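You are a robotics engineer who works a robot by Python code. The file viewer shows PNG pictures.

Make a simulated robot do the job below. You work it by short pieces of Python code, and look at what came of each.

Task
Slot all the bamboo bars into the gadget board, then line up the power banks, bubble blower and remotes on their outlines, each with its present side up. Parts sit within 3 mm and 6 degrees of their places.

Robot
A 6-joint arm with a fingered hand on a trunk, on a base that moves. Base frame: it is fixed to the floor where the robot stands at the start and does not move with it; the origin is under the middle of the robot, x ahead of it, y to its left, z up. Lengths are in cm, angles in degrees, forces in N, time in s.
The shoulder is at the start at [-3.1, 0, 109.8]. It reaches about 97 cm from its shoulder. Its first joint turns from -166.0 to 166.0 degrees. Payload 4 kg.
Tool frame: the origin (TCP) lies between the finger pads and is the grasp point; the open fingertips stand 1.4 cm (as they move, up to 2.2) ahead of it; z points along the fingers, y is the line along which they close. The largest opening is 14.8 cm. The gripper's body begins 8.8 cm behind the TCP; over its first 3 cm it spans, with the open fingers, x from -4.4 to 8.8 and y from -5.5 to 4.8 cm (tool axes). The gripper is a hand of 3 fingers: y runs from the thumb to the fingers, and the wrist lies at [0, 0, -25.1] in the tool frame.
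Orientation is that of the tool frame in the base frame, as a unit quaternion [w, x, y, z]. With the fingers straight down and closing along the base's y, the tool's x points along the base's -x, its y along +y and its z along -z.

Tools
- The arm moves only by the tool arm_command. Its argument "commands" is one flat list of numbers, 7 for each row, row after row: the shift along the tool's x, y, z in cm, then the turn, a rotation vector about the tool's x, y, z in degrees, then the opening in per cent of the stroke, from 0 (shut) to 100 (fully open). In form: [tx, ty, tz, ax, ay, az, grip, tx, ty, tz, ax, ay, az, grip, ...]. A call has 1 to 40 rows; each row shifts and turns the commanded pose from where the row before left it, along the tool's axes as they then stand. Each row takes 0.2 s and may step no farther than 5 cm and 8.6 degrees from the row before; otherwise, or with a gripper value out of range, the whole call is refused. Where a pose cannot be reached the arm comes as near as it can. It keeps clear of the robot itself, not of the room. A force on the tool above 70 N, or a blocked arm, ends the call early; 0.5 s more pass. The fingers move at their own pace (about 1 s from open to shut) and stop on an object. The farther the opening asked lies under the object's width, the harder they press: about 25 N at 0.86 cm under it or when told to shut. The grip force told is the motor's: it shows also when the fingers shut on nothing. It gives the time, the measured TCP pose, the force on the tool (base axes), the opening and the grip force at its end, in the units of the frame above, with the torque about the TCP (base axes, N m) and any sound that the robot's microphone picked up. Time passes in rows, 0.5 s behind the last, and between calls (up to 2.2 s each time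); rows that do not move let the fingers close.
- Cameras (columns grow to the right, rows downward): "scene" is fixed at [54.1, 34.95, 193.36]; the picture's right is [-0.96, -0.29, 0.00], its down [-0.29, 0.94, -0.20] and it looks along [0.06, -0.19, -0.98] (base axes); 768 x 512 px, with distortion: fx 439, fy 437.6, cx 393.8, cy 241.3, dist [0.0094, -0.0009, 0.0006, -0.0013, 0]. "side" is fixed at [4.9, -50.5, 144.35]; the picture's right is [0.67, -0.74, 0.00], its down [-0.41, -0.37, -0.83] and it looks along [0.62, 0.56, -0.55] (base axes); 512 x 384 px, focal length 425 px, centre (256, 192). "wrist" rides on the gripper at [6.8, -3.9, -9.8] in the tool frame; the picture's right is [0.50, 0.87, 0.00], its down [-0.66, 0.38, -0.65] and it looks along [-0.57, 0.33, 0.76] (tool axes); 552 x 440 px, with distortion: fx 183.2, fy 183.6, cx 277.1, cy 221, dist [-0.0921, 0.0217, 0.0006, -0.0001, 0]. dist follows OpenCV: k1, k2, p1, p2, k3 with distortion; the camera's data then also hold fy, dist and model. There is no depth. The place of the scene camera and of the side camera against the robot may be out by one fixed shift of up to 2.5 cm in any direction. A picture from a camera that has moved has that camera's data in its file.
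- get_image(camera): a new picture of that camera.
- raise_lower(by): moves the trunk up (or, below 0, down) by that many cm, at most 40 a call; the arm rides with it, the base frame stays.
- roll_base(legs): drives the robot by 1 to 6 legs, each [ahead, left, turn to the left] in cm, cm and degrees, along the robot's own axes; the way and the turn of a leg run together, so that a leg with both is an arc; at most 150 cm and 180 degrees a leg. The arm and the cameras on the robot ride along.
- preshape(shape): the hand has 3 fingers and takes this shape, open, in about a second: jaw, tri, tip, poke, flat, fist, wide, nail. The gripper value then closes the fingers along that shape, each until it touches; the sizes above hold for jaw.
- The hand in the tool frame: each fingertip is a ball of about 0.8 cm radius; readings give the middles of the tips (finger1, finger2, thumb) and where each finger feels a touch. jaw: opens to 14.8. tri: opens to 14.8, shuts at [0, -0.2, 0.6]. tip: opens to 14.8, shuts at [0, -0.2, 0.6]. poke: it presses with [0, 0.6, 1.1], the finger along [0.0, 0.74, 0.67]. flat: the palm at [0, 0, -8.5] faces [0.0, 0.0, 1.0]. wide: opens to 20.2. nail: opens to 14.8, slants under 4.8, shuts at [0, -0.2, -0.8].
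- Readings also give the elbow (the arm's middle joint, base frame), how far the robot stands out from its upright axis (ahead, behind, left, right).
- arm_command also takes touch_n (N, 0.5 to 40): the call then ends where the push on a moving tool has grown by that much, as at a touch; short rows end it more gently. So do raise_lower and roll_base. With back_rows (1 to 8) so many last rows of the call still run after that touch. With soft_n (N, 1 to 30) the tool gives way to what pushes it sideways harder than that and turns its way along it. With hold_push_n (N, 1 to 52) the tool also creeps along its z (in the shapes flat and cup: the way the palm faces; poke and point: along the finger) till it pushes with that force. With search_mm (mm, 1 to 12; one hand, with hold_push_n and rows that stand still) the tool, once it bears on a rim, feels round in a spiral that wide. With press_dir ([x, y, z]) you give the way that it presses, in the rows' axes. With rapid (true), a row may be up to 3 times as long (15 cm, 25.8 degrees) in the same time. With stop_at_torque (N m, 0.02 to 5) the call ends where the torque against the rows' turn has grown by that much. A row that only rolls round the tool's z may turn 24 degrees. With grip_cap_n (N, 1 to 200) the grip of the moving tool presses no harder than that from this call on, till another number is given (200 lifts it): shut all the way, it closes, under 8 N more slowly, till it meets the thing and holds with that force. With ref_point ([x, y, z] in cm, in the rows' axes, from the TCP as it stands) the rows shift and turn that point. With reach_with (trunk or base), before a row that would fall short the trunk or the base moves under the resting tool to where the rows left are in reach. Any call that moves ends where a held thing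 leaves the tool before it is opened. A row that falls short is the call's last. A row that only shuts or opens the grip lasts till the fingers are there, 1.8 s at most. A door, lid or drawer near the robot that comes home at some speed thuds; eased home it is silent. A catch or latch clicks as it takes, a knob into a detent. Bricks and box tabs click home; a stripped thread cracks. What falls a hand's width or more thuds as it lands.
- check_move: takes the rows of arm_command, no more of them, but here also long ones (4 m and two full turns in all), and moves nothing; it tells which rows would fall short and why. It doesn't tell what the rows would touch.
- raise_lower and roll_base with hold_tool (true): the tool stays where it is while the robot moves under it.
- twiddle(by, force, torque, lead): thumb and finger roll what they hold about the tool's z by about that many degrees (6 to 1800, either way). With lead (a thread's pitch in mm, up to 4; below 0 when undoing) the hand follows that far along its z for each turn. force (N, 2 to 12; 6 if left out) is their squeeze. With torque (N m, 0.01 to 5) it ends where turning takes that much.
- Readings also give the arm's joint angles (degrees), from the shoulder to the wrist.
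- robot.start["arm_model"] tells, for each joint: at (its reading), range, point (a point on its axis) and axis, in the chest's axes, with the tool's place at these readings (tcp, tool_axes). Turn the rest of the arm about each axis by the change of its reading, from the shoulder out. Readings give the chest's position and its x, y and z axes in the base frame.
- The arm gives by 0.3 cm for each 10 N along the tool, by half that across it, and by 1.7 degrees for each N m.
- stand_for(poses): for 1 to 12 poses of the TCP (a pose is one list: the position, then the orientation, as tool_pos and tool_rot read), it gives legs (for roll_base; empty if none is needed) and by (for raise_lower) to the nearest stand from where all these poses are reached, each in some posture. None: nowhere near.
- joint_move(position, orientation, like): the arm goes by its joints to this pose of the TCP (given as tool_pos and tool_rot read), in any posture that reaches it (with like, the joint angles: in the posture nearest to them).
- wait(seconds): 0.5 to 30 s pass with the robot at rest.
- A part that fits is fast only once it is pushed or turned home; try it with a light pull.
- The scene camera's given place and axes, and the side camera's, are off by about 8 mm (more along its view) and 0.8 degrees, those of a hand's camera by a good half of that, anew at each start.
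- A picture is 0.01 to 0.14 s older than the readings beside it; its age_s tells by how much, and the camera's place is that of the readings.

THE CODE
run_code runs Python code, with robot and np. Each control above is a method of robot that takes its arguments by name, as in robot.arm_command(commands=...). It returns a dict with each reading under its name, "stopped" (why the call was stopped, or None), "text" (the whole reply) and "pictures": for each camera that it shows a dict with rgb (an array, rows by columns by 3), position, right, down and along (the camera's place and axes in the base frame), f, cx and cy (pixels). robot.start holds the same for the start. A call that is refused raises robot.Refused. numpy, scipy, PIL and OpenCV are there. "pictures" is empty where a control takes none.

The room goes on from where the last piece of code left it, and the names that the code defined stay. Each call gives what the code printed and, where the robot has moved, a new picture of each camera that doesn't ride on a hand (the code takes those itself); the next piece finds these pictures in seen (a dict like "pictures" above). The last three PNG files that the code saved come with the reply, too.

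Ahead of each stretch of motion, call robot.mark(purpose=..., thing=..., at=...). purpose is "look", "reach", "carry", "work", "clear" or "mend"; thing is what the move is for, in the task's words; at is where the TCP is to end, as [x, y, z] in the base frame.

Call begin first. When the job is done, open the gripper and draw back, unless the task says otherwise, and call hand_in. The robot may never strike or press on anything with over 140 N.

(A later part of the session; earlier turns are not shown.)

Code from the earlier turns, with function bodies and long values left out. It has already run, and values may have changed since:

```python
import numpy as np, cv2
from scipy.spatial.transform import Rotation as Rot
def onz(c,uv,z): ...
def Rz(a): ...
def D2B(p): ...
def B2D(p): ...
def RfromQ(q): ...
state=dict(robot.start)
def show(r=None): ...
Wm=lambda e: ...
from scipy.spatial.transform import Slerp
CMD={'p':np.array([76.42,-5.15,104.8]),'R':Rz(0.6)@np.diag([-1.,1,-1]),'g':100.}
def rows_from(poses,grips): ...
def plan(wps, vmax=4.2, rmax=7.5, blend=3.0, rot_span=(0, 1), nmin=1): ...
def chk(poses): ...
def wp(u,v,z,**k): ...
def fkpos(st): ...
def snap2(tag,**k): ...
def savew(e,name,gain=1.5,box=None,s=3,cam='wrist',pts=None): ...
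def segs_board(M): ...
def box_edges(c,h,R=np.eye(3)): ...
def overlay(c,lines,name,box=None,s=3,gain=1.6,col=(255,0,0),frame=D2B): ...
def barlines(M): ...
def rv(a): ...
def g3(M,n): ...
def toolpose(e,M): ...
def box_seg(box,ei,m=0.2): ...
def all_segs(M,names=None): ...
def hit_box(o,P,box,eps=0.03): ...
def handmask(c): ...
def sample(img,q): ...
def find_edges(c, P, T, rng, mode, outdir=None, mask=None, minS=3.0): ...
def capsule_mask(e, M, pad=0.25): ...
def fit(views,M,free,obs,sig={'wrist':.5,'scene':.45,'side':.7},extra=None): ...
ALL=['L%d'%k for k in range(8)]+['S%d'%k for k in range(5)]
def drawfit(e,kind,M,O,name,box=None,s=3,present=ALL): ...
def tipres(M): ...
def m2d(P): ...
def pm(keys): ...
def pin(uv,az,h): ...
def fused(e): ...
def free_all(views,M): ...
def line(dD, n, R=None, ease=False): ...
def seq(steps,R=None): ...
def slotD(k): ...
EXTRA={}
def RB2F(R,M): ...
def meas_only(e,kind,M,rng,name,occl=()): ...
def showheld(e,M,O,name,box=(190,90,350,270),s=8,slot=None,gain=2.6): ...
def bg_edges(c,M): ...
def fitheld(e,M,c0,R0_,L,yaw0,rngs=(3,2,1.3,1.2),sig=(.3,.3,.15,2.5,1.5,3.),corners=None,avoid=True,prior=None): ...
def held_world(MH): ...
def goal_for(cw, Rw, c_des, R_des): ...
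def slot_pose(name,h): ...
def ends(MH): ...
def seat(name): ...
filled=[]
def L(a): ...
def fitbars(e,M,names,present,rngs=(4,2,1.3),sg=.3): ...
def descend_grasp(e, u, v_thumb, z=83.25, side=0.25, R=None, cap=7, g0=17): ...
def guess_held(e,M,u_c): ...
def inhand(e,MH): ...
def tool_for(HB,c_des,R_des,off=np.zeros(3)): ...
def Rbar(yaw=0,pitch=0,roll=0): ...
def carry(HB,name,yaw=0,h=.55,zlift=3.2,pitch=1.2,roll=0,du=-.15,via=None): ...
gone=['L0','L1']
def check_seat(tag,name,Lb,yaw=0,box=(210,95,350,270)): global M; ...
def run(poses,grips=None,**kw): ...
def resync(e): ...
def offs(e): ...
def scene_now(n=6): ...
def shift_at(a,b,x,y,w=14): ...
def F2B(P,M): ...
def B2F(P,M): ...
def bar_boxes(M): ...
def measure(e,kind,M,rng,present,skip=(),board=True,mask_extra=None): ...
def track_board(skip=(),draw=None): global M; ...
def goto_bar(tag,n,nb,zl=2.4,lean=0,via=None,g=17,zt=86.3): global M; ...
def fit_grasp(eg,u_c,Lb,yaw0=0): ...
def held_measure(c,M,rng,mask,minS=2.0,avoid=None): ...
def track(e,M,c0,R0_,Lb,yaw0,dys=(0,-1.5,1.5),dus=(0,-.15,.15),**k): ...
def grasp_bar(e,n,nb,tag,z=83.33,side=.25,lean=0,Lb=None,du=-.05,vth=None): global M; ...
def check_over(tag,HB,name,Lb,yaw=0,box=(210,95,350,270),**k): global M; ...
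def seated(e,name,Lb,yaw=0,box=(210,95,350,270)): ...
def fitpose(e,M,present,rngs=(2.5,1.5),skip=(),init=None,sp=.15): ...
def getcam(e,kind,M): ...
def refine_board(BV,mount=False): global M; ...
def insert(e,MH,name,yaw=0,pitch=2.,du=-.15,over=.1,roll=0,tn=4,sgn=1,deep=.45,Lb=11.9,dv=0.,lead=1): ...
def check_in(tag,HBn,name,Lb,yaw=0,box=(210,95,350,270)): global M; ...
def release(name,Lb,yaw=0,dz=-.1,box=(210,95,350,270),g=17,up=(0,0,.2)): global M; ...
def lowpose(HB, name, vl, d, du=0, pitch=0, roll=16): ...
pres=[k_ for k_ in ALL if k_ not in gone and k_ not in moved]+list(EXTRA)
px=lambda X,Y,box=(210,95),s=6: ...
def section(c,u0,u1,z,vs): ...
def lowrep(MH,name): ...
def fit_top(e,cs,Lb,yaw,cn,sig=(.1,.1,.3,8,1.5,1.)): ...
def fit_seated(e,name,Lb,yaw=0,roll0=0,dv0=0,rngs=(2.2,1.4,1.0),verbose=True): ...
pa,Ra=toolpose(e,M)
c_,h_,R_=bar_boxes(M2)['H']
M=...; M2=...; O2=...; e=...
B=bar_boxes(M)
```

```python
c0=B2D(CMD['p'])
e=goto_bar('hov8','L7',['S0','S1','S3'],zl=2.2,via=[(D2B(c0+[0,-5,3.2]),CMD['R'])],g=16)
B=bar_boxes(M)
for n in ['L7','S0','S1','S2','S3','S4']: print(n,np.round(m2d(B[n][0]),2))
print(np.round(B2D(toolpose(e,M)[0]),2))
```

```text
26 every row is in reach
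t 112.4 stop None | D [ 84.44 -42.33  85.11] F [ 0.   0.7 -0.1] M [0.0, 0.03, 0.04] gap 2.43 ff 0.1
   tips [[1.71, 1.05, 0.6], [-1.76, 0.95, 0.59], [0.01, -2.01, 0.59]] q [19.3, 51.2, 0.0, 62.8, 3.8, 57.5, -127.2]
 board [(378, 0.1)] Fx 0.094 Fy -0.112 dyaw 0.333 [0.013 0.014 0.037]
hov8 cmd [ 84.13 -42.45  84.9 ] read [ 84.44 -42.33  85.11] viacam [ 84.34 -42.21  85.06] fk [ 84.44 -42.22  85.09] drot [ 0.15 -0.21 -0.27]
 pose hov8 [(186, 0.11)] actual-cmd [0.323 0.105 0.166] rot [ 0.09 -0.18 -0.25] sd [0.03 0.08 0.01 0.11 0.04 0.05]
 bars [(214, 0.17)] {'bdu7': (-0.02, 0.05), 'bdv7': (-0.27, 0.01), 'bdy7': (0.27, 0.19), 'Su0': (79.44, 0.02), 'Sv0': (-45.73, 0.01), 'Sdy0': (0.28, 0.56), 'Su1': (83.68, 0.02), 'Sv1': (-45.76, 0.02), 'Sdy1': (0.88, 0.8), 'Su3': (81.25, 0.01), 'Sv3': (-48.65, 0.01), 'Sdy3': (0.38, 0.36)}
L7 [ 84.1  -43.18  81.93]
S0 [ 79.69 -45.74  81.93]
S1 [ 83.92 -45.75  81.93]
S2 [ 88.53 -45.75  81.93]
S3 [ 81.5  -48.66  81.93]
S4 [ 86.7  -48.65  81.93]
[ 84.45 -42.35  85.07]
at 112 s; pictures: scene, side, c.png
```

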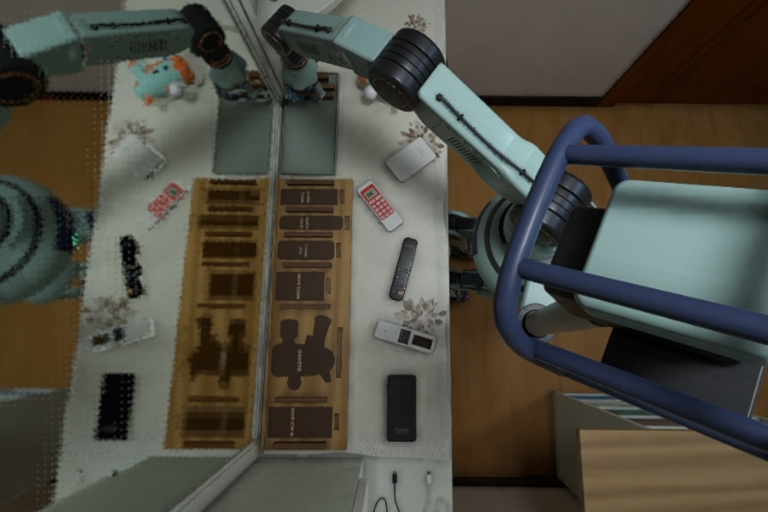

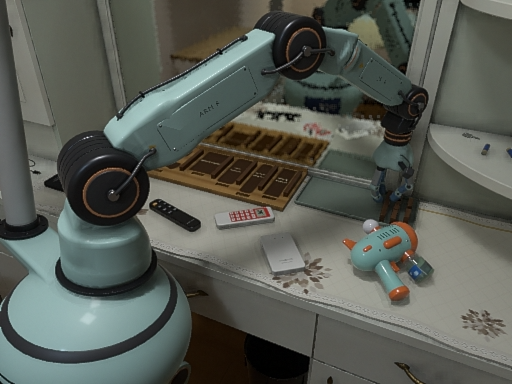

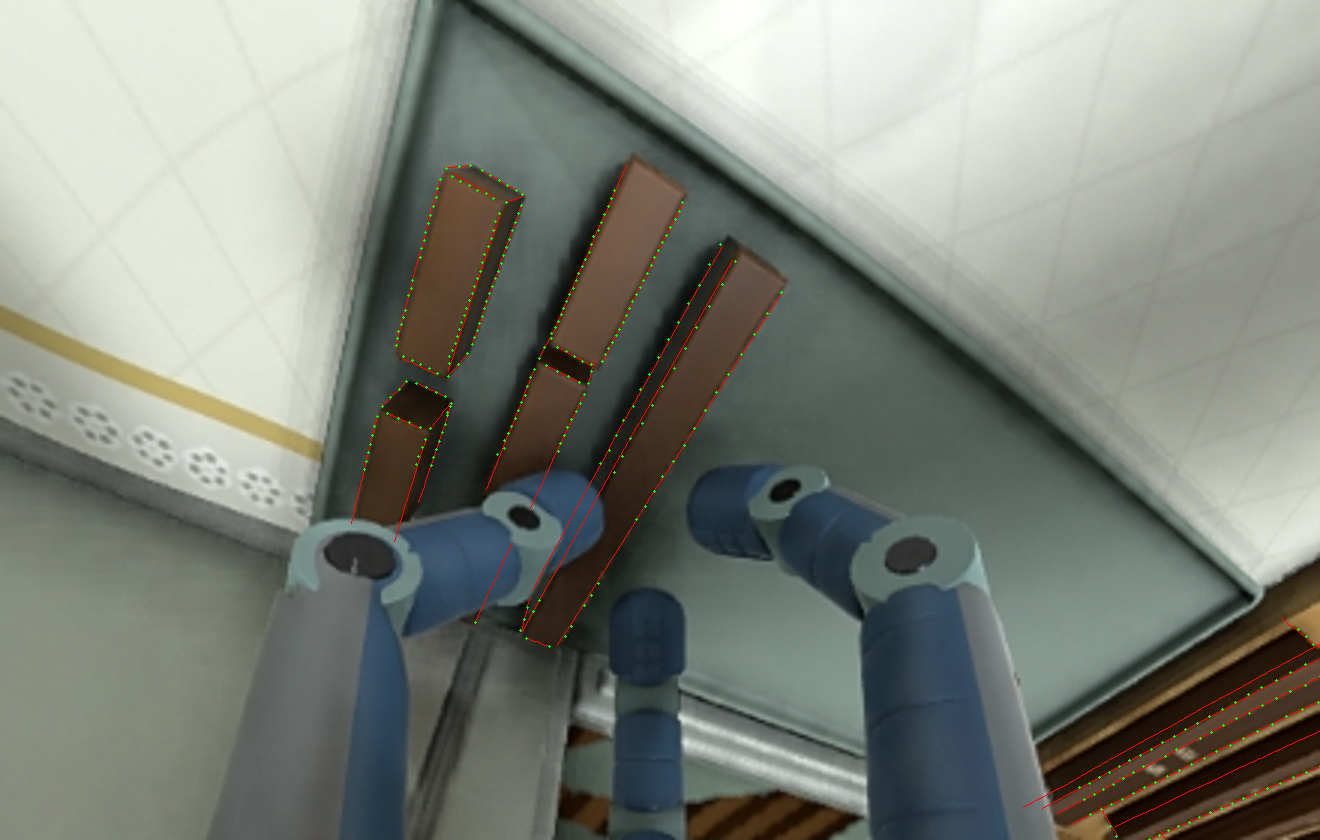

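```python
d=list(descend_grasp.__defaults__);d[-1]=16;descend_grasp.__defaults__=tuple(d)
d=list(release.__defaults__);print(d);d[3]=16;release.__defaults__=tuple(d)
d=list(goto_bar.__defaults__);print(d);d[3]=16;goto_bar.__defaults__=tuple(d)
HB=grasp_bar(e,'L7','S1','g8',z=83.33,side=.33,vth=-44.41)
```

```text
[0, -0.1, (210, 95, 350, 270), 17, (0, 0, 0.2)]
[2.4, 0, None, 17, 86.3]
t 114.1 stop None | D [ 84.08 -41.97  83.29] F [-0.4  0.5 -0.1] M [-0.03, 0.01, -0.03] gap 2.43 ff 0.1
   tips [[1.71, 1.05, 0.6], [-1.76, 0.95, 0.59], [0.01, -2.01, 0.59]] q [19.1, 52.2, 0.0, 64.3, 3.8, 55.1, -127.7]
t 115.4 stop None | D [ 84.09 -41.98  83.29] F [ 0.5 -0.3  0.1] M [0.0, 0.0, -0.02] gap 1.4 ff 6.6
   tips [[0.82, 0.7, 0.4], [-0.74, 0.73, 0.46], [-0.03, -1.72, 0.58]] q [19.2, 52.2, 0.0, 64.3, 3.8, 55.0, -127.7]
[[0.69, 0.26, 0.4], [-0.65, 0.15, 0.53], [0.01, -1.05, 0.61]]
g8 cmd [ 84.05 -42.07  83.33] read [ 84.09 -41.98  83.29] viacam [ 83.89 -41.95  83.25] fk [ 84.09 -41.99  83.13] drot [ 0.15 -0.21  0.16]
 pose g8 [(303, 0.15)] actual-cmd [ 0.099  0.033 -0.127] rot [ 0.01 -0.13 -0.02] sd [0.01 0.06 0.   0.1  0.02 0.02]
score 104 held [(94, 0.19)] c [ 83.373 -42.471  82.053] roll,pitch,yaw [ 1.92  0.38 -0.37] sd [0.01 0.01 0.03 0.6  0.33 0.15] [('H.0', 26), ('H.1', 23), ('H.3', 23), ('H.4', 7), ('H.7', 4), ('H.9', 4), ('H.10', 7)]
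in hand [ 0.13 -0.53  1.15]
at 115 s; pictures: scene, side, b.png
```

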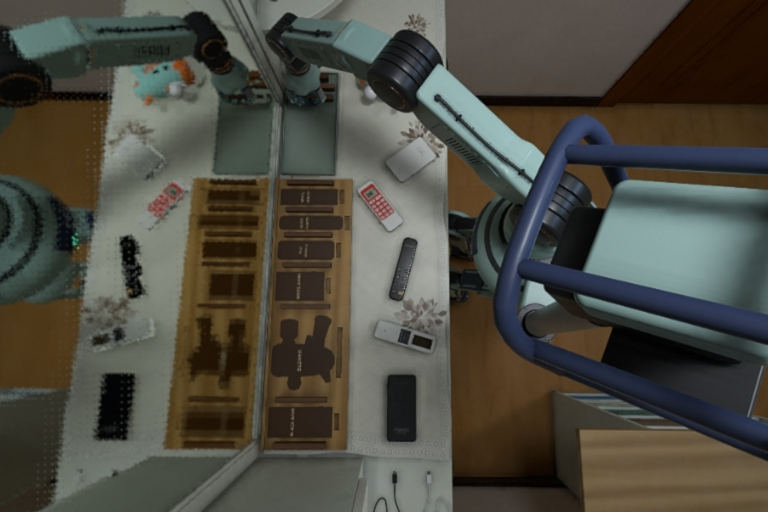

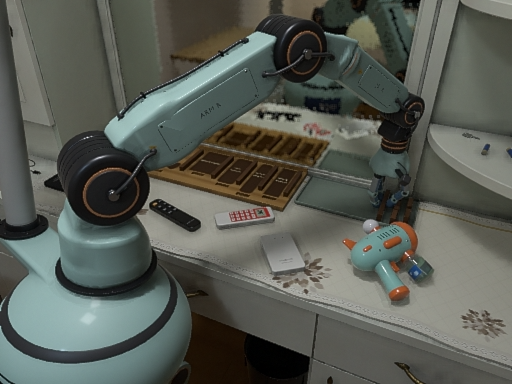

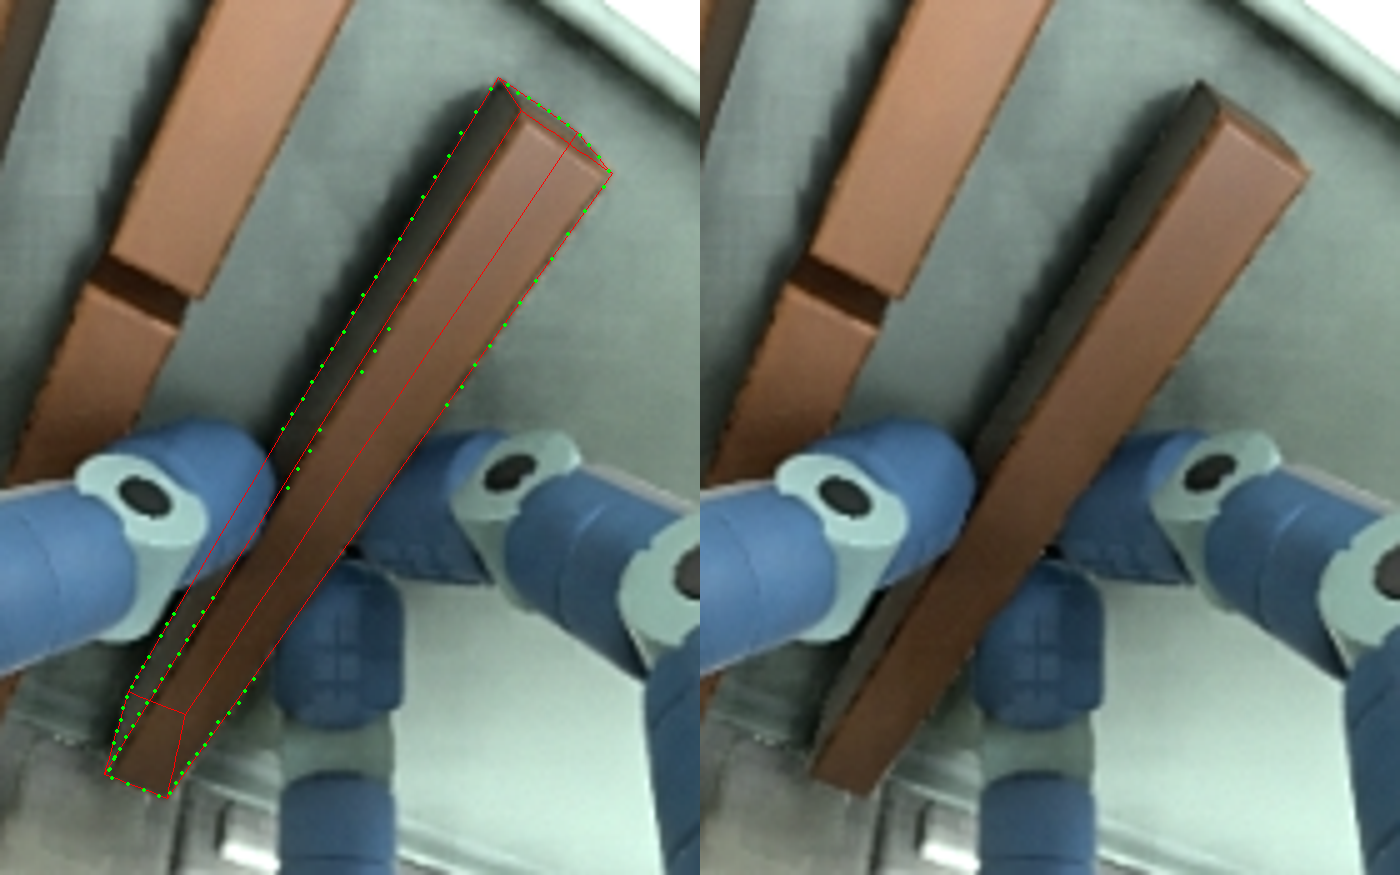

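```python
moved=['S1']
r=carry(HB,'f0',yaw=-90,h=.6);show()
e,MH,OH=check_over('overf0',HB,'f0',M['bL'],yaw=-90)
M_,O=fitpose(e,M,[k_ for k_ in ALL if k_ not in gone and k_ not in moved]+list(EXTRA),skip=filled,rngs=(2,1.4))
drawfit(e,'wrist',M,O,'c.png',(60,0,500,300),3)
```

```text
22 every row is in reach
t 119.9 stop None | D [74.31 24.5  84.35] F [-0.3 -0.2 -0.3] M [0.02, -0.03, 0.0] gap 1.43 ff 7.1
   tips [[0.85, 0.68, 0.3], [-0.61, 0.66, 0.41], [-0.03, -1.72, 0.58]] q [-49.6, 37.8, 0.0, 98.6, -7.9, 39.4, 38.2]
overf0 cmd [74.56 24.62 84.5 ] read [74.31 24.5  84.35] viacam [74.06 24.56 84.33] fk [74.2  24.65 84.26] drot [-0.    0.21  0.36]
 pose overf0 [(169, 0.18)] actual-cmd [-0.481 -0.178 -0.302] rot [-0.07  0.22  0.4 ] sd [0.01 0.06 0.02 0.12 0.02 0.06]
score 119 held [(92, 0.18)] c [73.557 24.766 83.101] roll,pitch,yaw [1.9  0.53 1.12] sd [0.01 0.01 0.04 0.55 0.47 0.18] [('H.0', 30), ('H.1', 26), ('H.3', 17), ('H.4', 7), ('H.7', 5), ('H.9', 2), ('H.10', 5)]
  off slot [-0.461 -0.084  0.277] predicted [-0.503 -0.076  0.25 ] [-0.23  1.13  0.4 ]
 pose overf0 [(103, 0.14)] actual-cmd [-0.412 -0.117 -0.199] rot [0.18 0.31 0.13] sd [0.01 0.1  0.03 0.14 0.03 0.09]
at 120 s; pictures: scene, side, a.png, c.png
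```

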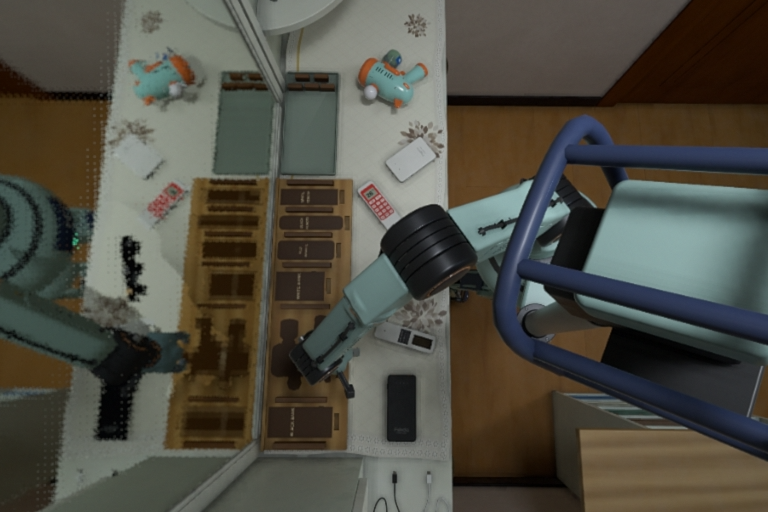

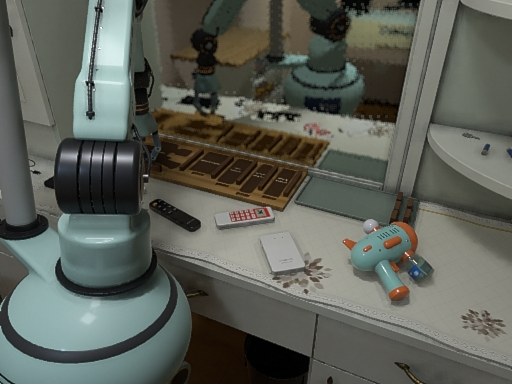

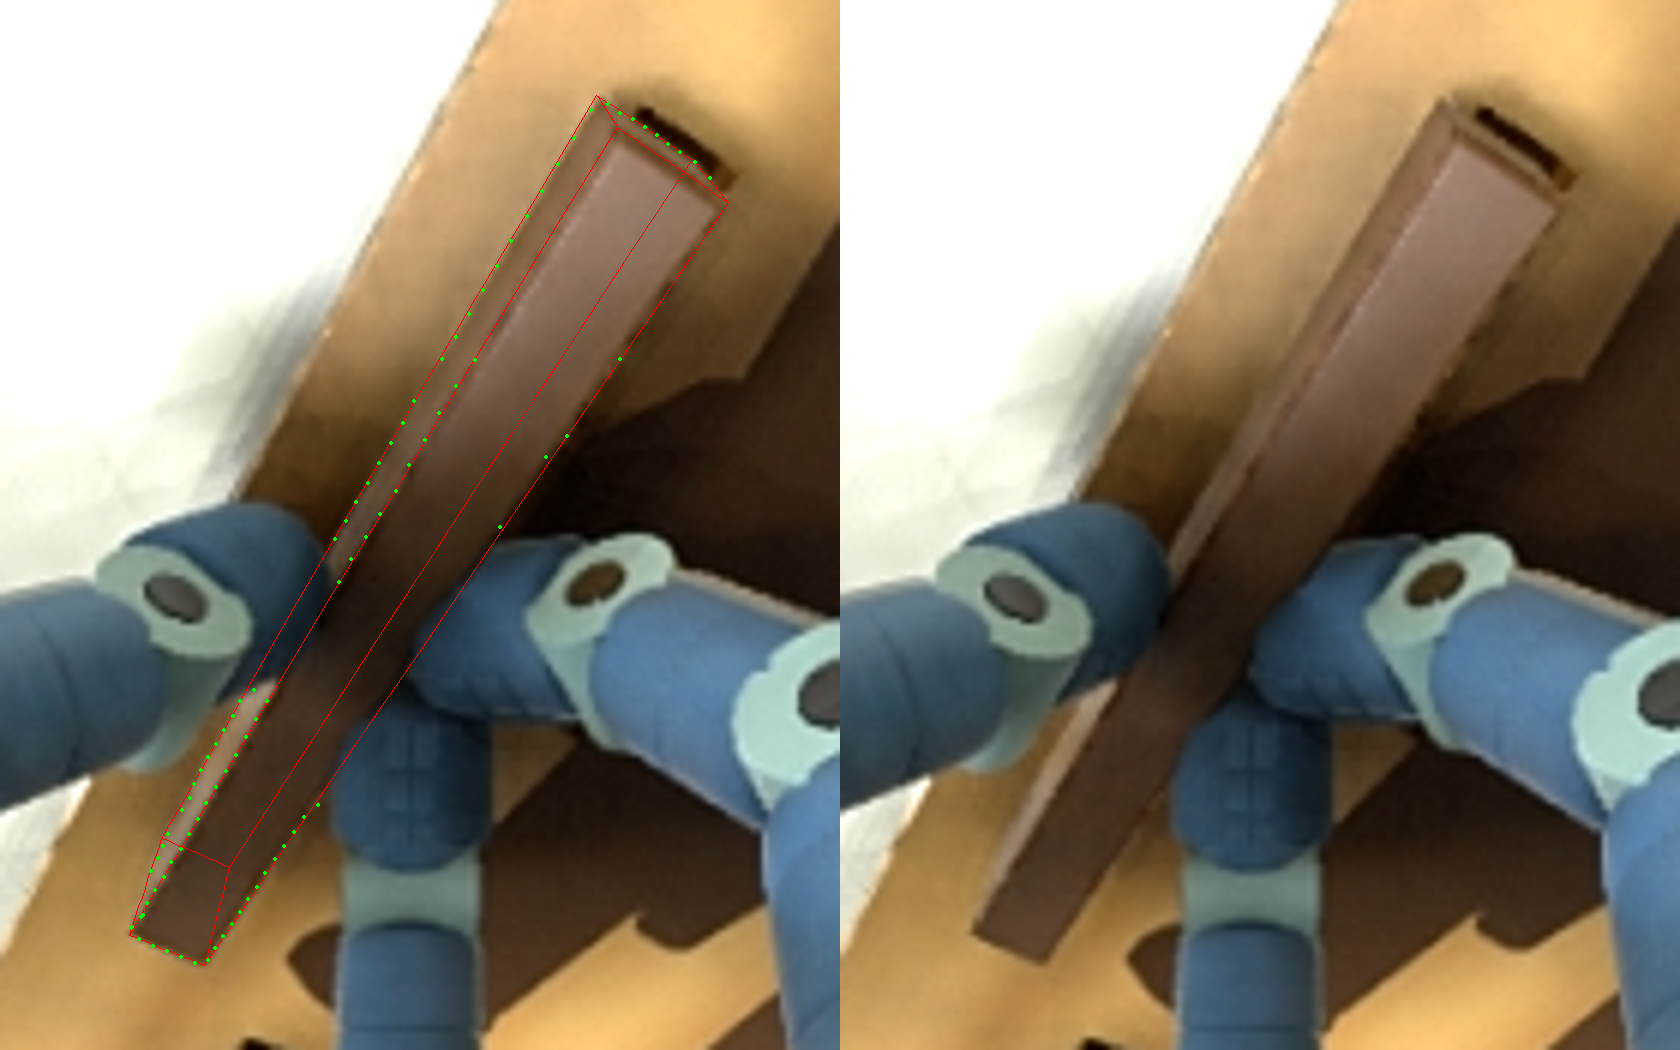

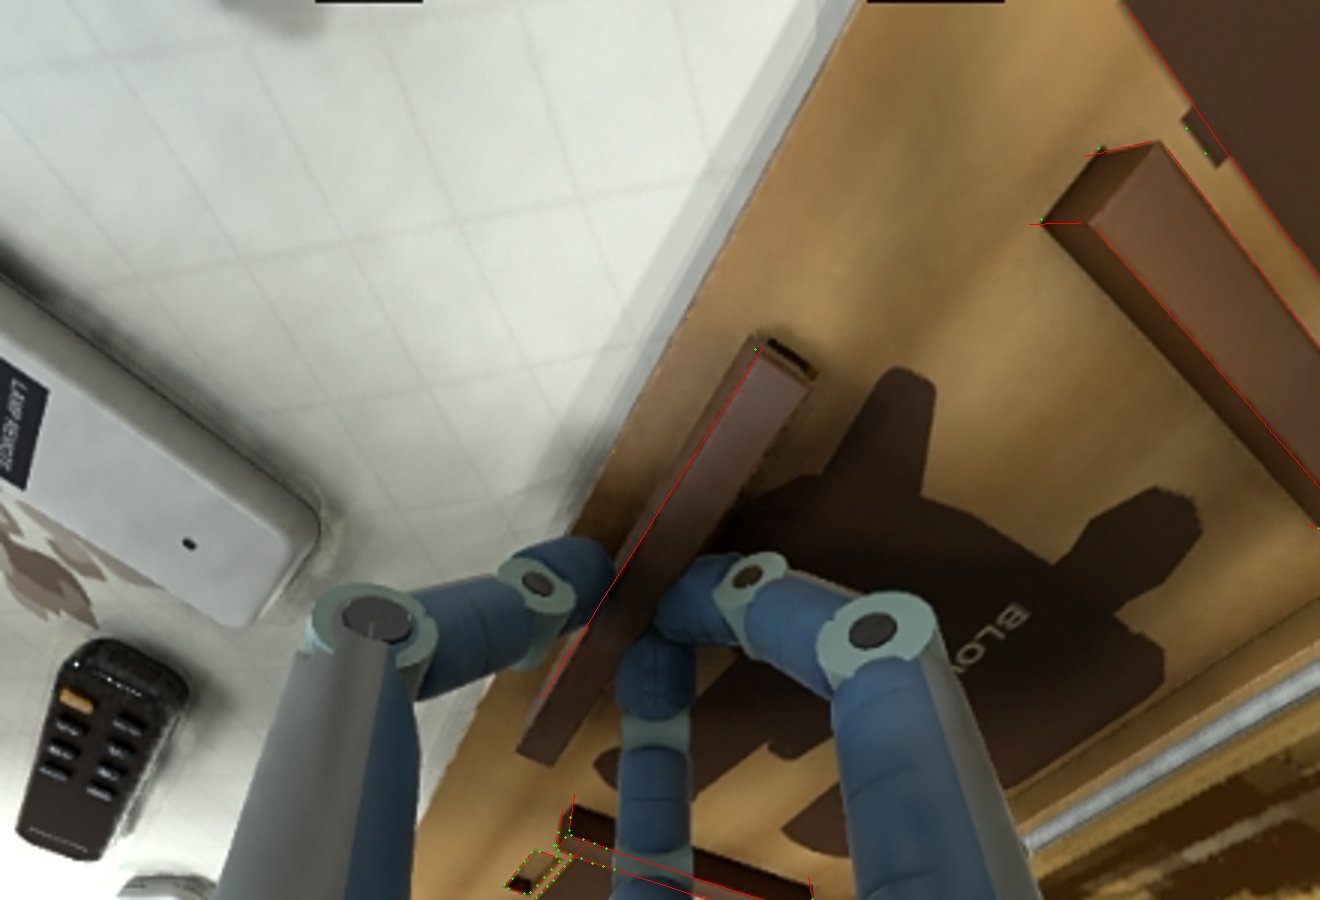

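```python
pres=[k_ for k_ in ALL if k_ not in gone and k_ not in moved]+list(EXTRA)
M,O=fitpose(e,M,pres,skip=filled+['f0'],rngs=(2.5,1.5,1.3),init=B2D(g3(M,'overf0_p')-fused(e)[0]))
drawfit(e,'wrist',M,O,'c.png',(100,0,552,340),3)
c=getcam(e,'wrist',M)
for P in [(637,107),(738,177)]:
    print(np.round(B2F(onz(c,px(*P),M['zb']),M),3))
print(M['fu0']-.65,M['fu0']+.65,M['fv0']+M['sL']/2)
```

```text
pose overf0 [(183, 0.2)] actual-cmd [-0.482 -0.174 -0.305] rot [-0.09  0.22  0.38] sd [0.01 0.06 0.02 0.12 0.03 0.06]
[73.35  30.836 81.791]
[74.677 30.856 81.791]
73.36866286618726 74.66866286618728 30.880078981495647
at 120 s; pictures: c.png
```

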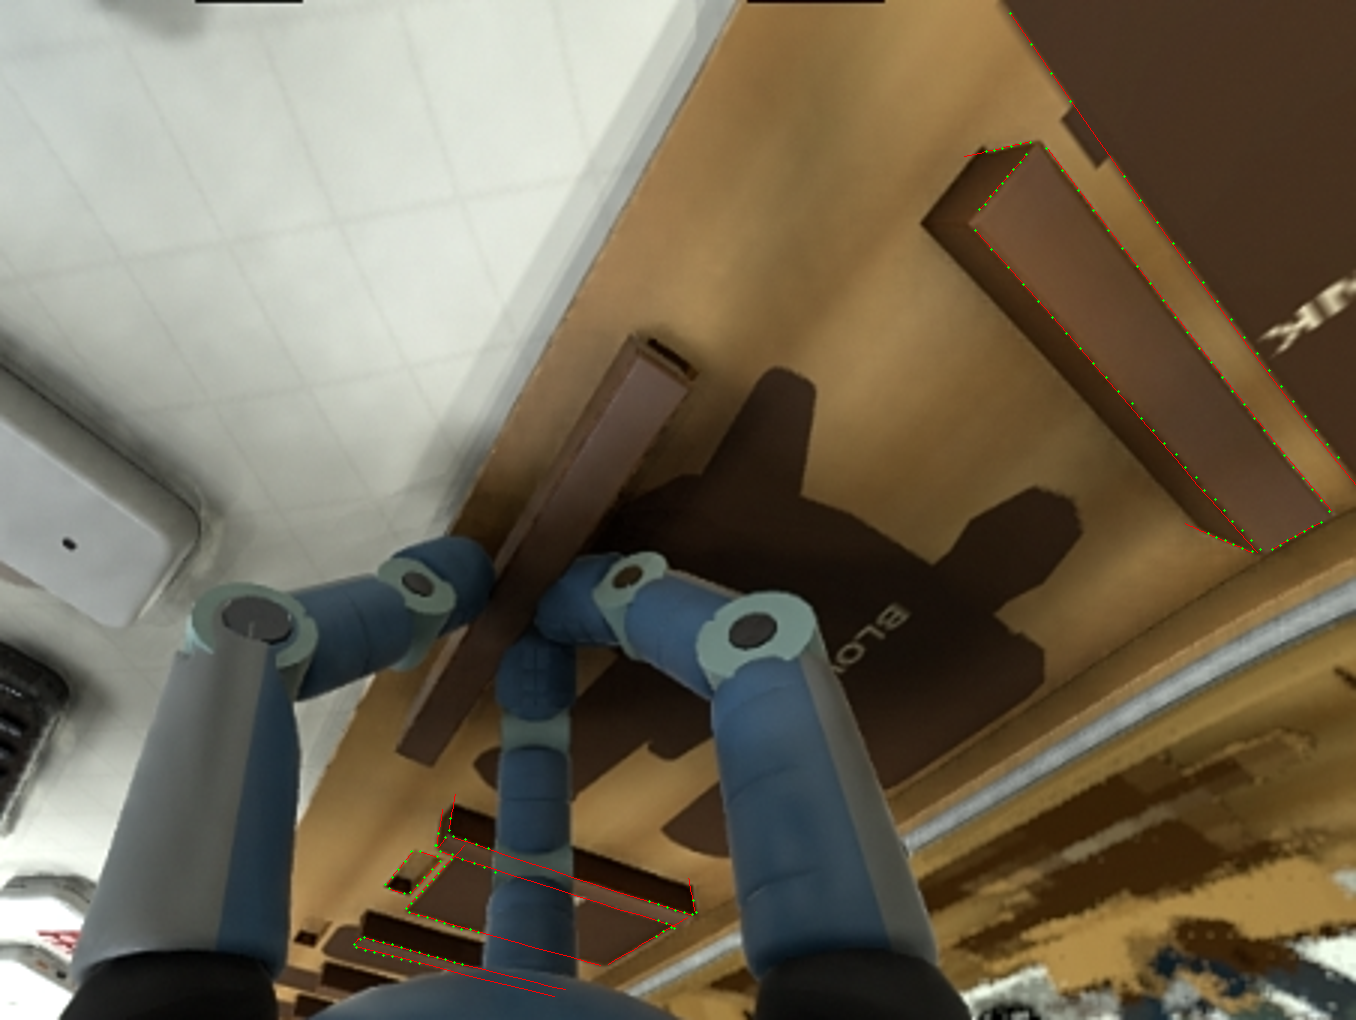

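```python
def align(e,MH,name,yaw,h=.42,pitch=2.,du=-.15,dv=0.,n=2,sgn=1,roll=0):
    resync(e);HBn=inhand(e,MH);g=tool_for(HBn,slot_pose(name,h)+Rbar(yaw)@np.array([du*sgn,dv,0]),Rbar(yaw,pitch*sgn,roll))
    sl=Slerp([0,1],Rot.from_matrix([CMD['R'],g[1]]));ps=[(CMD['p']+(g[0]-CMD['p'])*t,sl(t).as_matrix()) for t in np.linspace(0,1,n+1)[1:]]
    r=run(ps+[ps[-1]],0,touch_n=4);show();return HBn
pa,Ra=toolpose(e,M)
MH,OH=track(e,M,g3(MH,'H'),Rz(-90)@rv(g3(MH,'Hr')),M['bL'],-90,sig=(.1,.1,.05,1.,.7,2.),rngs=(1.4,1.1,1.0),dys=(0,),dus=(0,-.06,.06))
HB=align(e,MH,'f0',-90)
e,MH,OH=check_over('overf0b',HB,'f0',M['bL'],yaw=-90)
```

```text
score 128 held [(93, 0.13)] c [73.56  24.772 83.103] roll,pitch,yaw [2.66 0.43 1.13] sd [0.01 0.01 0.04 0.52 0.47 0.16] [('H.0', 30), ('H.1', 27), ('H.3', 17), ('H.4', 7), ('H.7', 5), ('H.9', 2), ('H.10', 5)]
t 121.0 stop None | D [74.75 24.78 84.37] F [ 0.1 -0.7 -0.3] M [-0.02, 0.04, 0.01] gap 1.43 ff 7.4
   tips [[0.85, 0.68, 0.3], [-0.61, 0.66, 0.41], [-0.03, -1.72, 0.58]] q [-48.3, 38.8, 0.0, 95.8, -3.6, 42.3, 34.6]
overf0b cmd [74.58 24.64 84.31] read [74.75 24.78 84.37] viacam [74.66 24.93 84.47] fk [74.77 24.85 84.47] drot [-0.02 -0.29 -0.01]
 pose overf0b [(166, 0.19)] actual-cmd [-0.043  0.038  0.124] rot [-0.23 -0.07  0.1 ] sd [0.01 0.06 0.02 0.12 0.02 0.06]
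score 101 held [(77, 0.15)] c [73.981 25.02  83.361] roll,pitch,yaw [0.81 1.75 0.2 ] sd [0.01 0.01 0.04 0.52 0.44 0.15] [('H.0', 10), ('H.1', 26), ('H.3', 24), ('H.4', 5), ('H.7', 5), ('H.9', 3), ('H.10', 4)]
  off slot [-0.037  0.17   0.537] predicted [-0.042  0.183  0.543] [0.07 1.77 0.1 ]
at 121 s; pictures: scene, side, a.png
```

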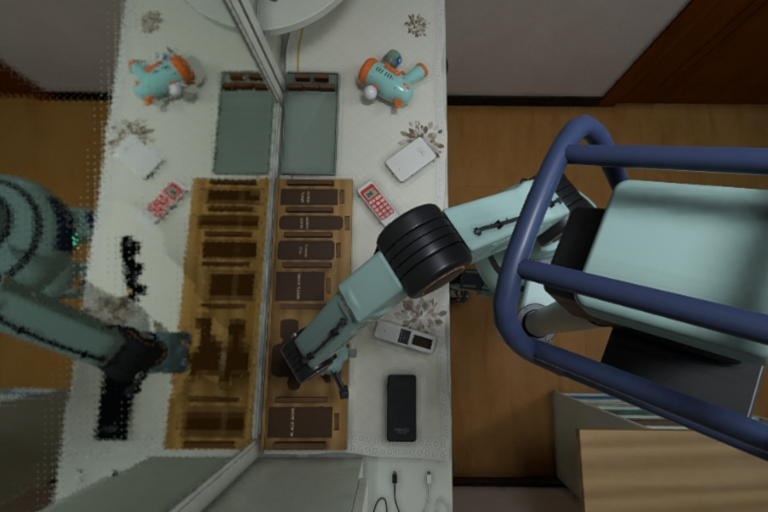

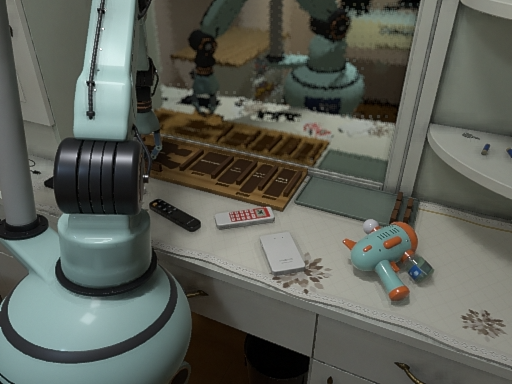

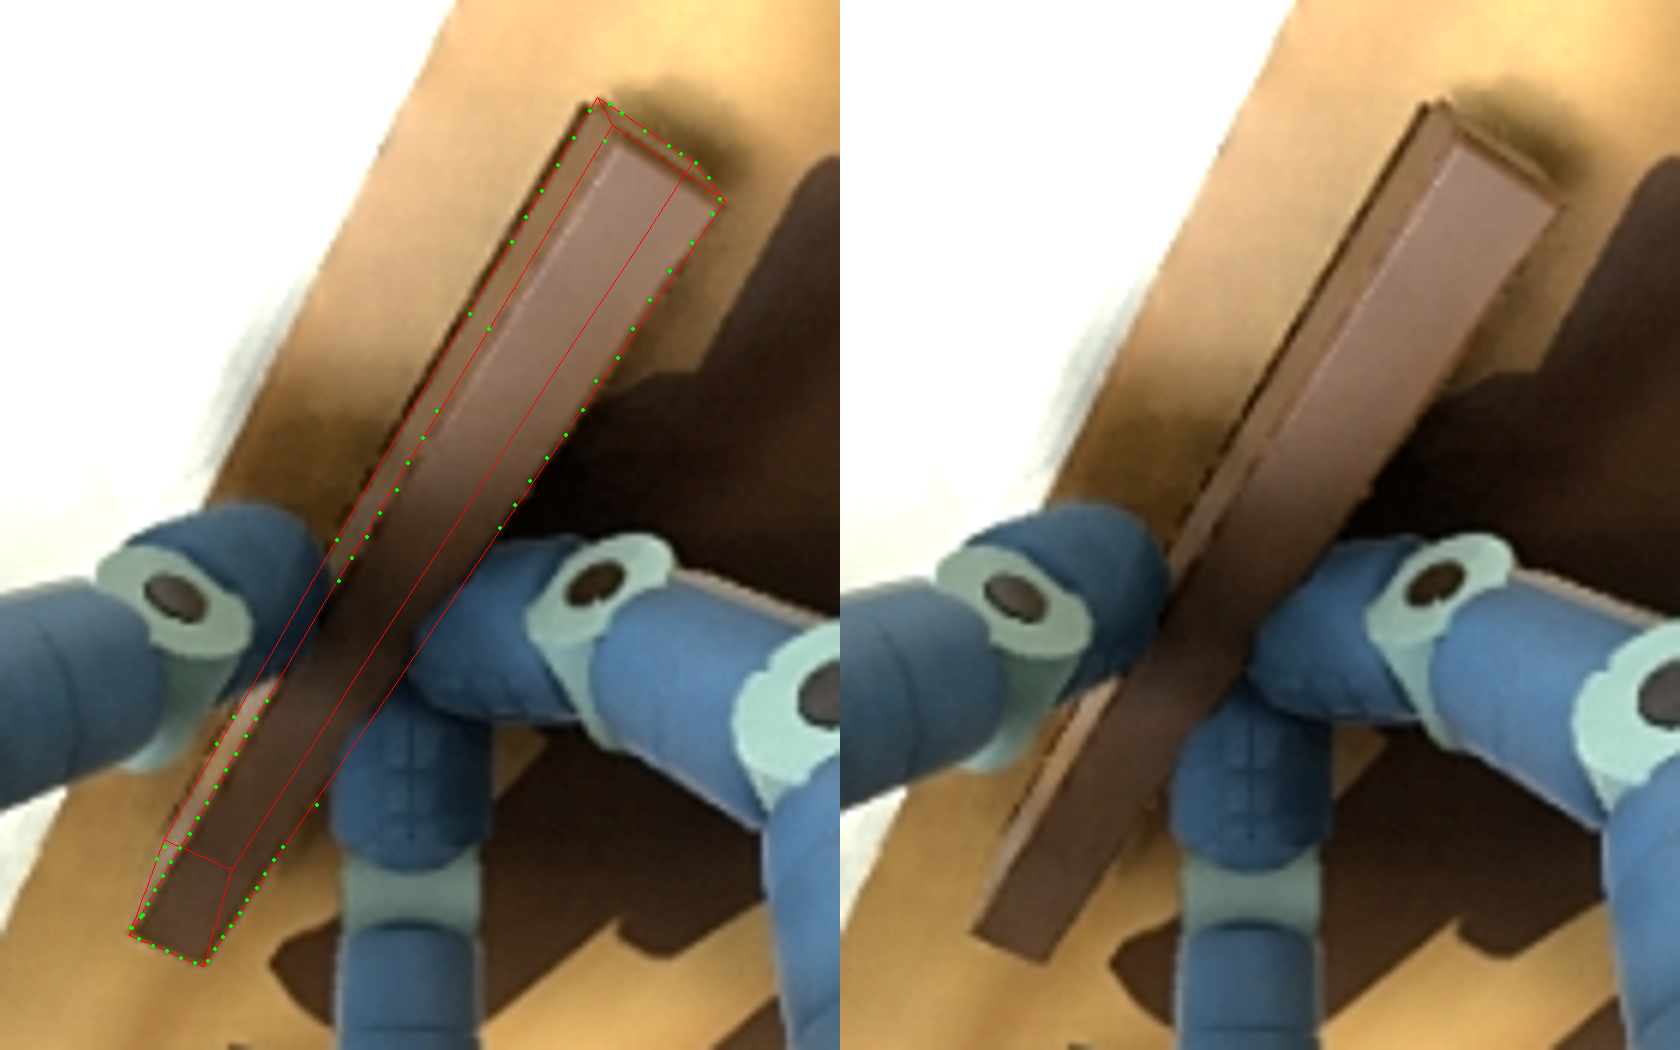

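```python
r,HBn=insert(e,MH,'f0',yaw=-90,dv=-.005)
e,MH=check_in('inf0',HBn,'f0',M['bL'],yaw=-90)
```

```text
t 123.1 stop None | D [74.82 24.61 83.36] F [ 0.6 -0.2 -0.1] M [0.0, 0.01, 0.02] gap 1.43 ff 7.3
   tips [[0.85, 0.68, 0.3], [-0.66, 0.6, 0.41], [-0.03, -1.72, 0.58]] q [-48.2, 40.5, 0.0, 94.7, -4.1, 42.9, 35.3]
[[0.57, 0.15, 0.42], [-0.46, 0.16, 0.51], [0.03, -1.14, 0.51]]
inf0 cmd [74.59 24.47 83.44] read [74.82 24.61 83.36] viacam [74.64 24.72 83.39] fk [74.78 24.71 83.33] drot [ 0.1  -0.17 -0.18]
 pose inf0 [(143, 0.18)] actual-cmd [ 0.019  0.03  -0.045] rot [ 0.14  0.03 -0.14] sd [0.01 0.09 0.02 0.13 0.02 0.06]
score 73 held [(65, 0.25)] c [74.022 24.851 82.298] roll,pitch,yaw [-0.24  0.49  0.15] sd [0.02 0.02 0.05 0.81 0.63 0.19] [('H.0', 1), ('H.1', 24), ('H.3', 25), ('H.4', 1), ('H.7', 5), ('H.9', 3), ('H.10', 6)]
  end -1 [-0.01  -0.017 -0.475]
  end 1 [-0.01   0.014 -0.577]
at 123 s; pictures: scene, side, a.png
```

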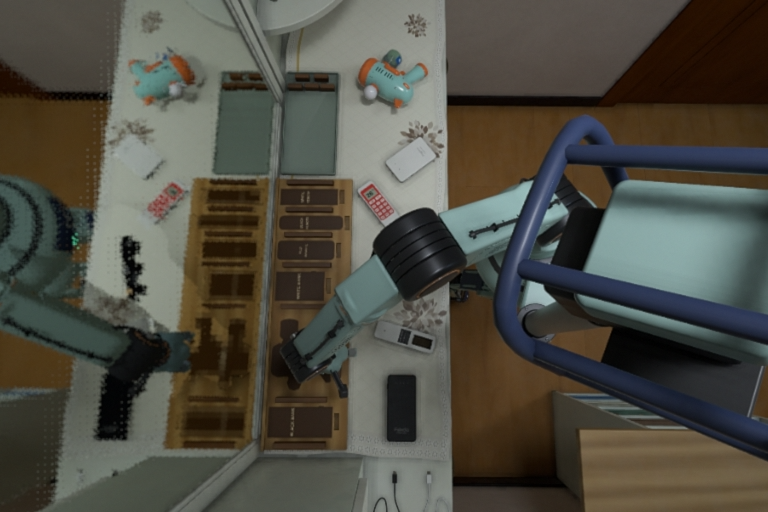

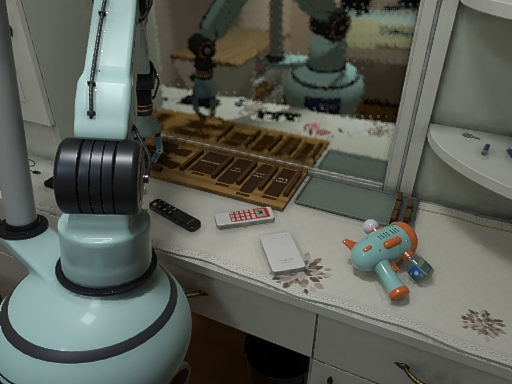

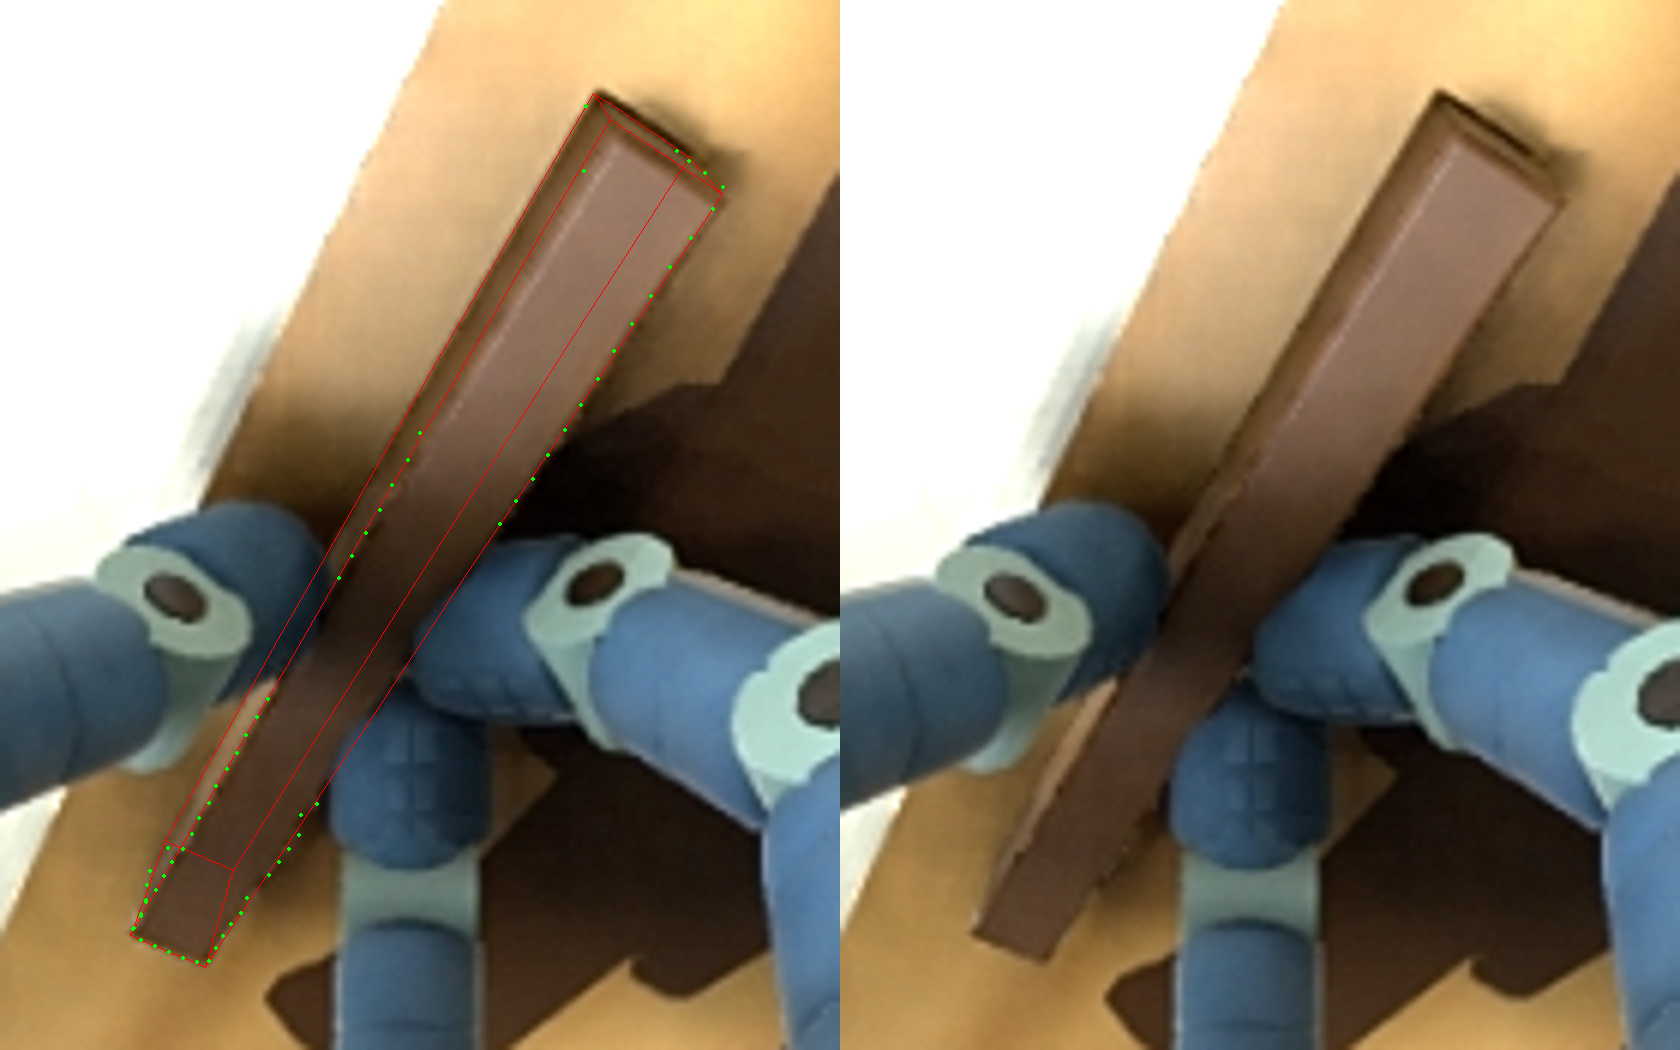

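```python
e,ok=release('f0',M['bL'],yaw=-90,dz=0)
M2,O2=fit_seated(e,'f0',M['bL'],yaw=-90)
```

```text
t 124.6 stop None | D [74.59 24.7  83.75] F [ 0.7 -0.3 -0.4] M [-0.04, 0.0, 0.0] gap 2.36 ff 0.1
   tips [[1.55, 1.04, 0.58], [-1.59, 0.95, 0.5], [-0.06, -2.01, 0.6]] q [-48.3, 40.2, 0.0, 94.9, -4.1, 43.0, 35.4]
relf054 cmd [74.59 24.47 83.64] read [74.59 24.7  83.75] viacam [74.47 24.76 83.6 ] fk [74.67 24.71 83.56] drot [ 0.1  -0.17 -0.18]
 pose relf054 [(152, 0.17)] actual-cmd [-0.096  0.038 -0.105] rot [-0.02  0.04 -0.14] sd [0.01 0.09 0.02 0.13 0.02 0.06]
  seated top edges {'H.1': (34, 0.59), 'H.3': (25, 0.58), 'H.7': (4, 0.29)}
f0 [(38, 0.23)] off [-0.018 -0.021 -0.004] rpy [ 3.06 -0.19  0.36] sd [0.05 3.1  0.12 0.88 0.11 0.24] [('H.3', 31), ('H.7', 4), ('H.10', 3)]
at 125 s; pictures: scene, side, a.png
```

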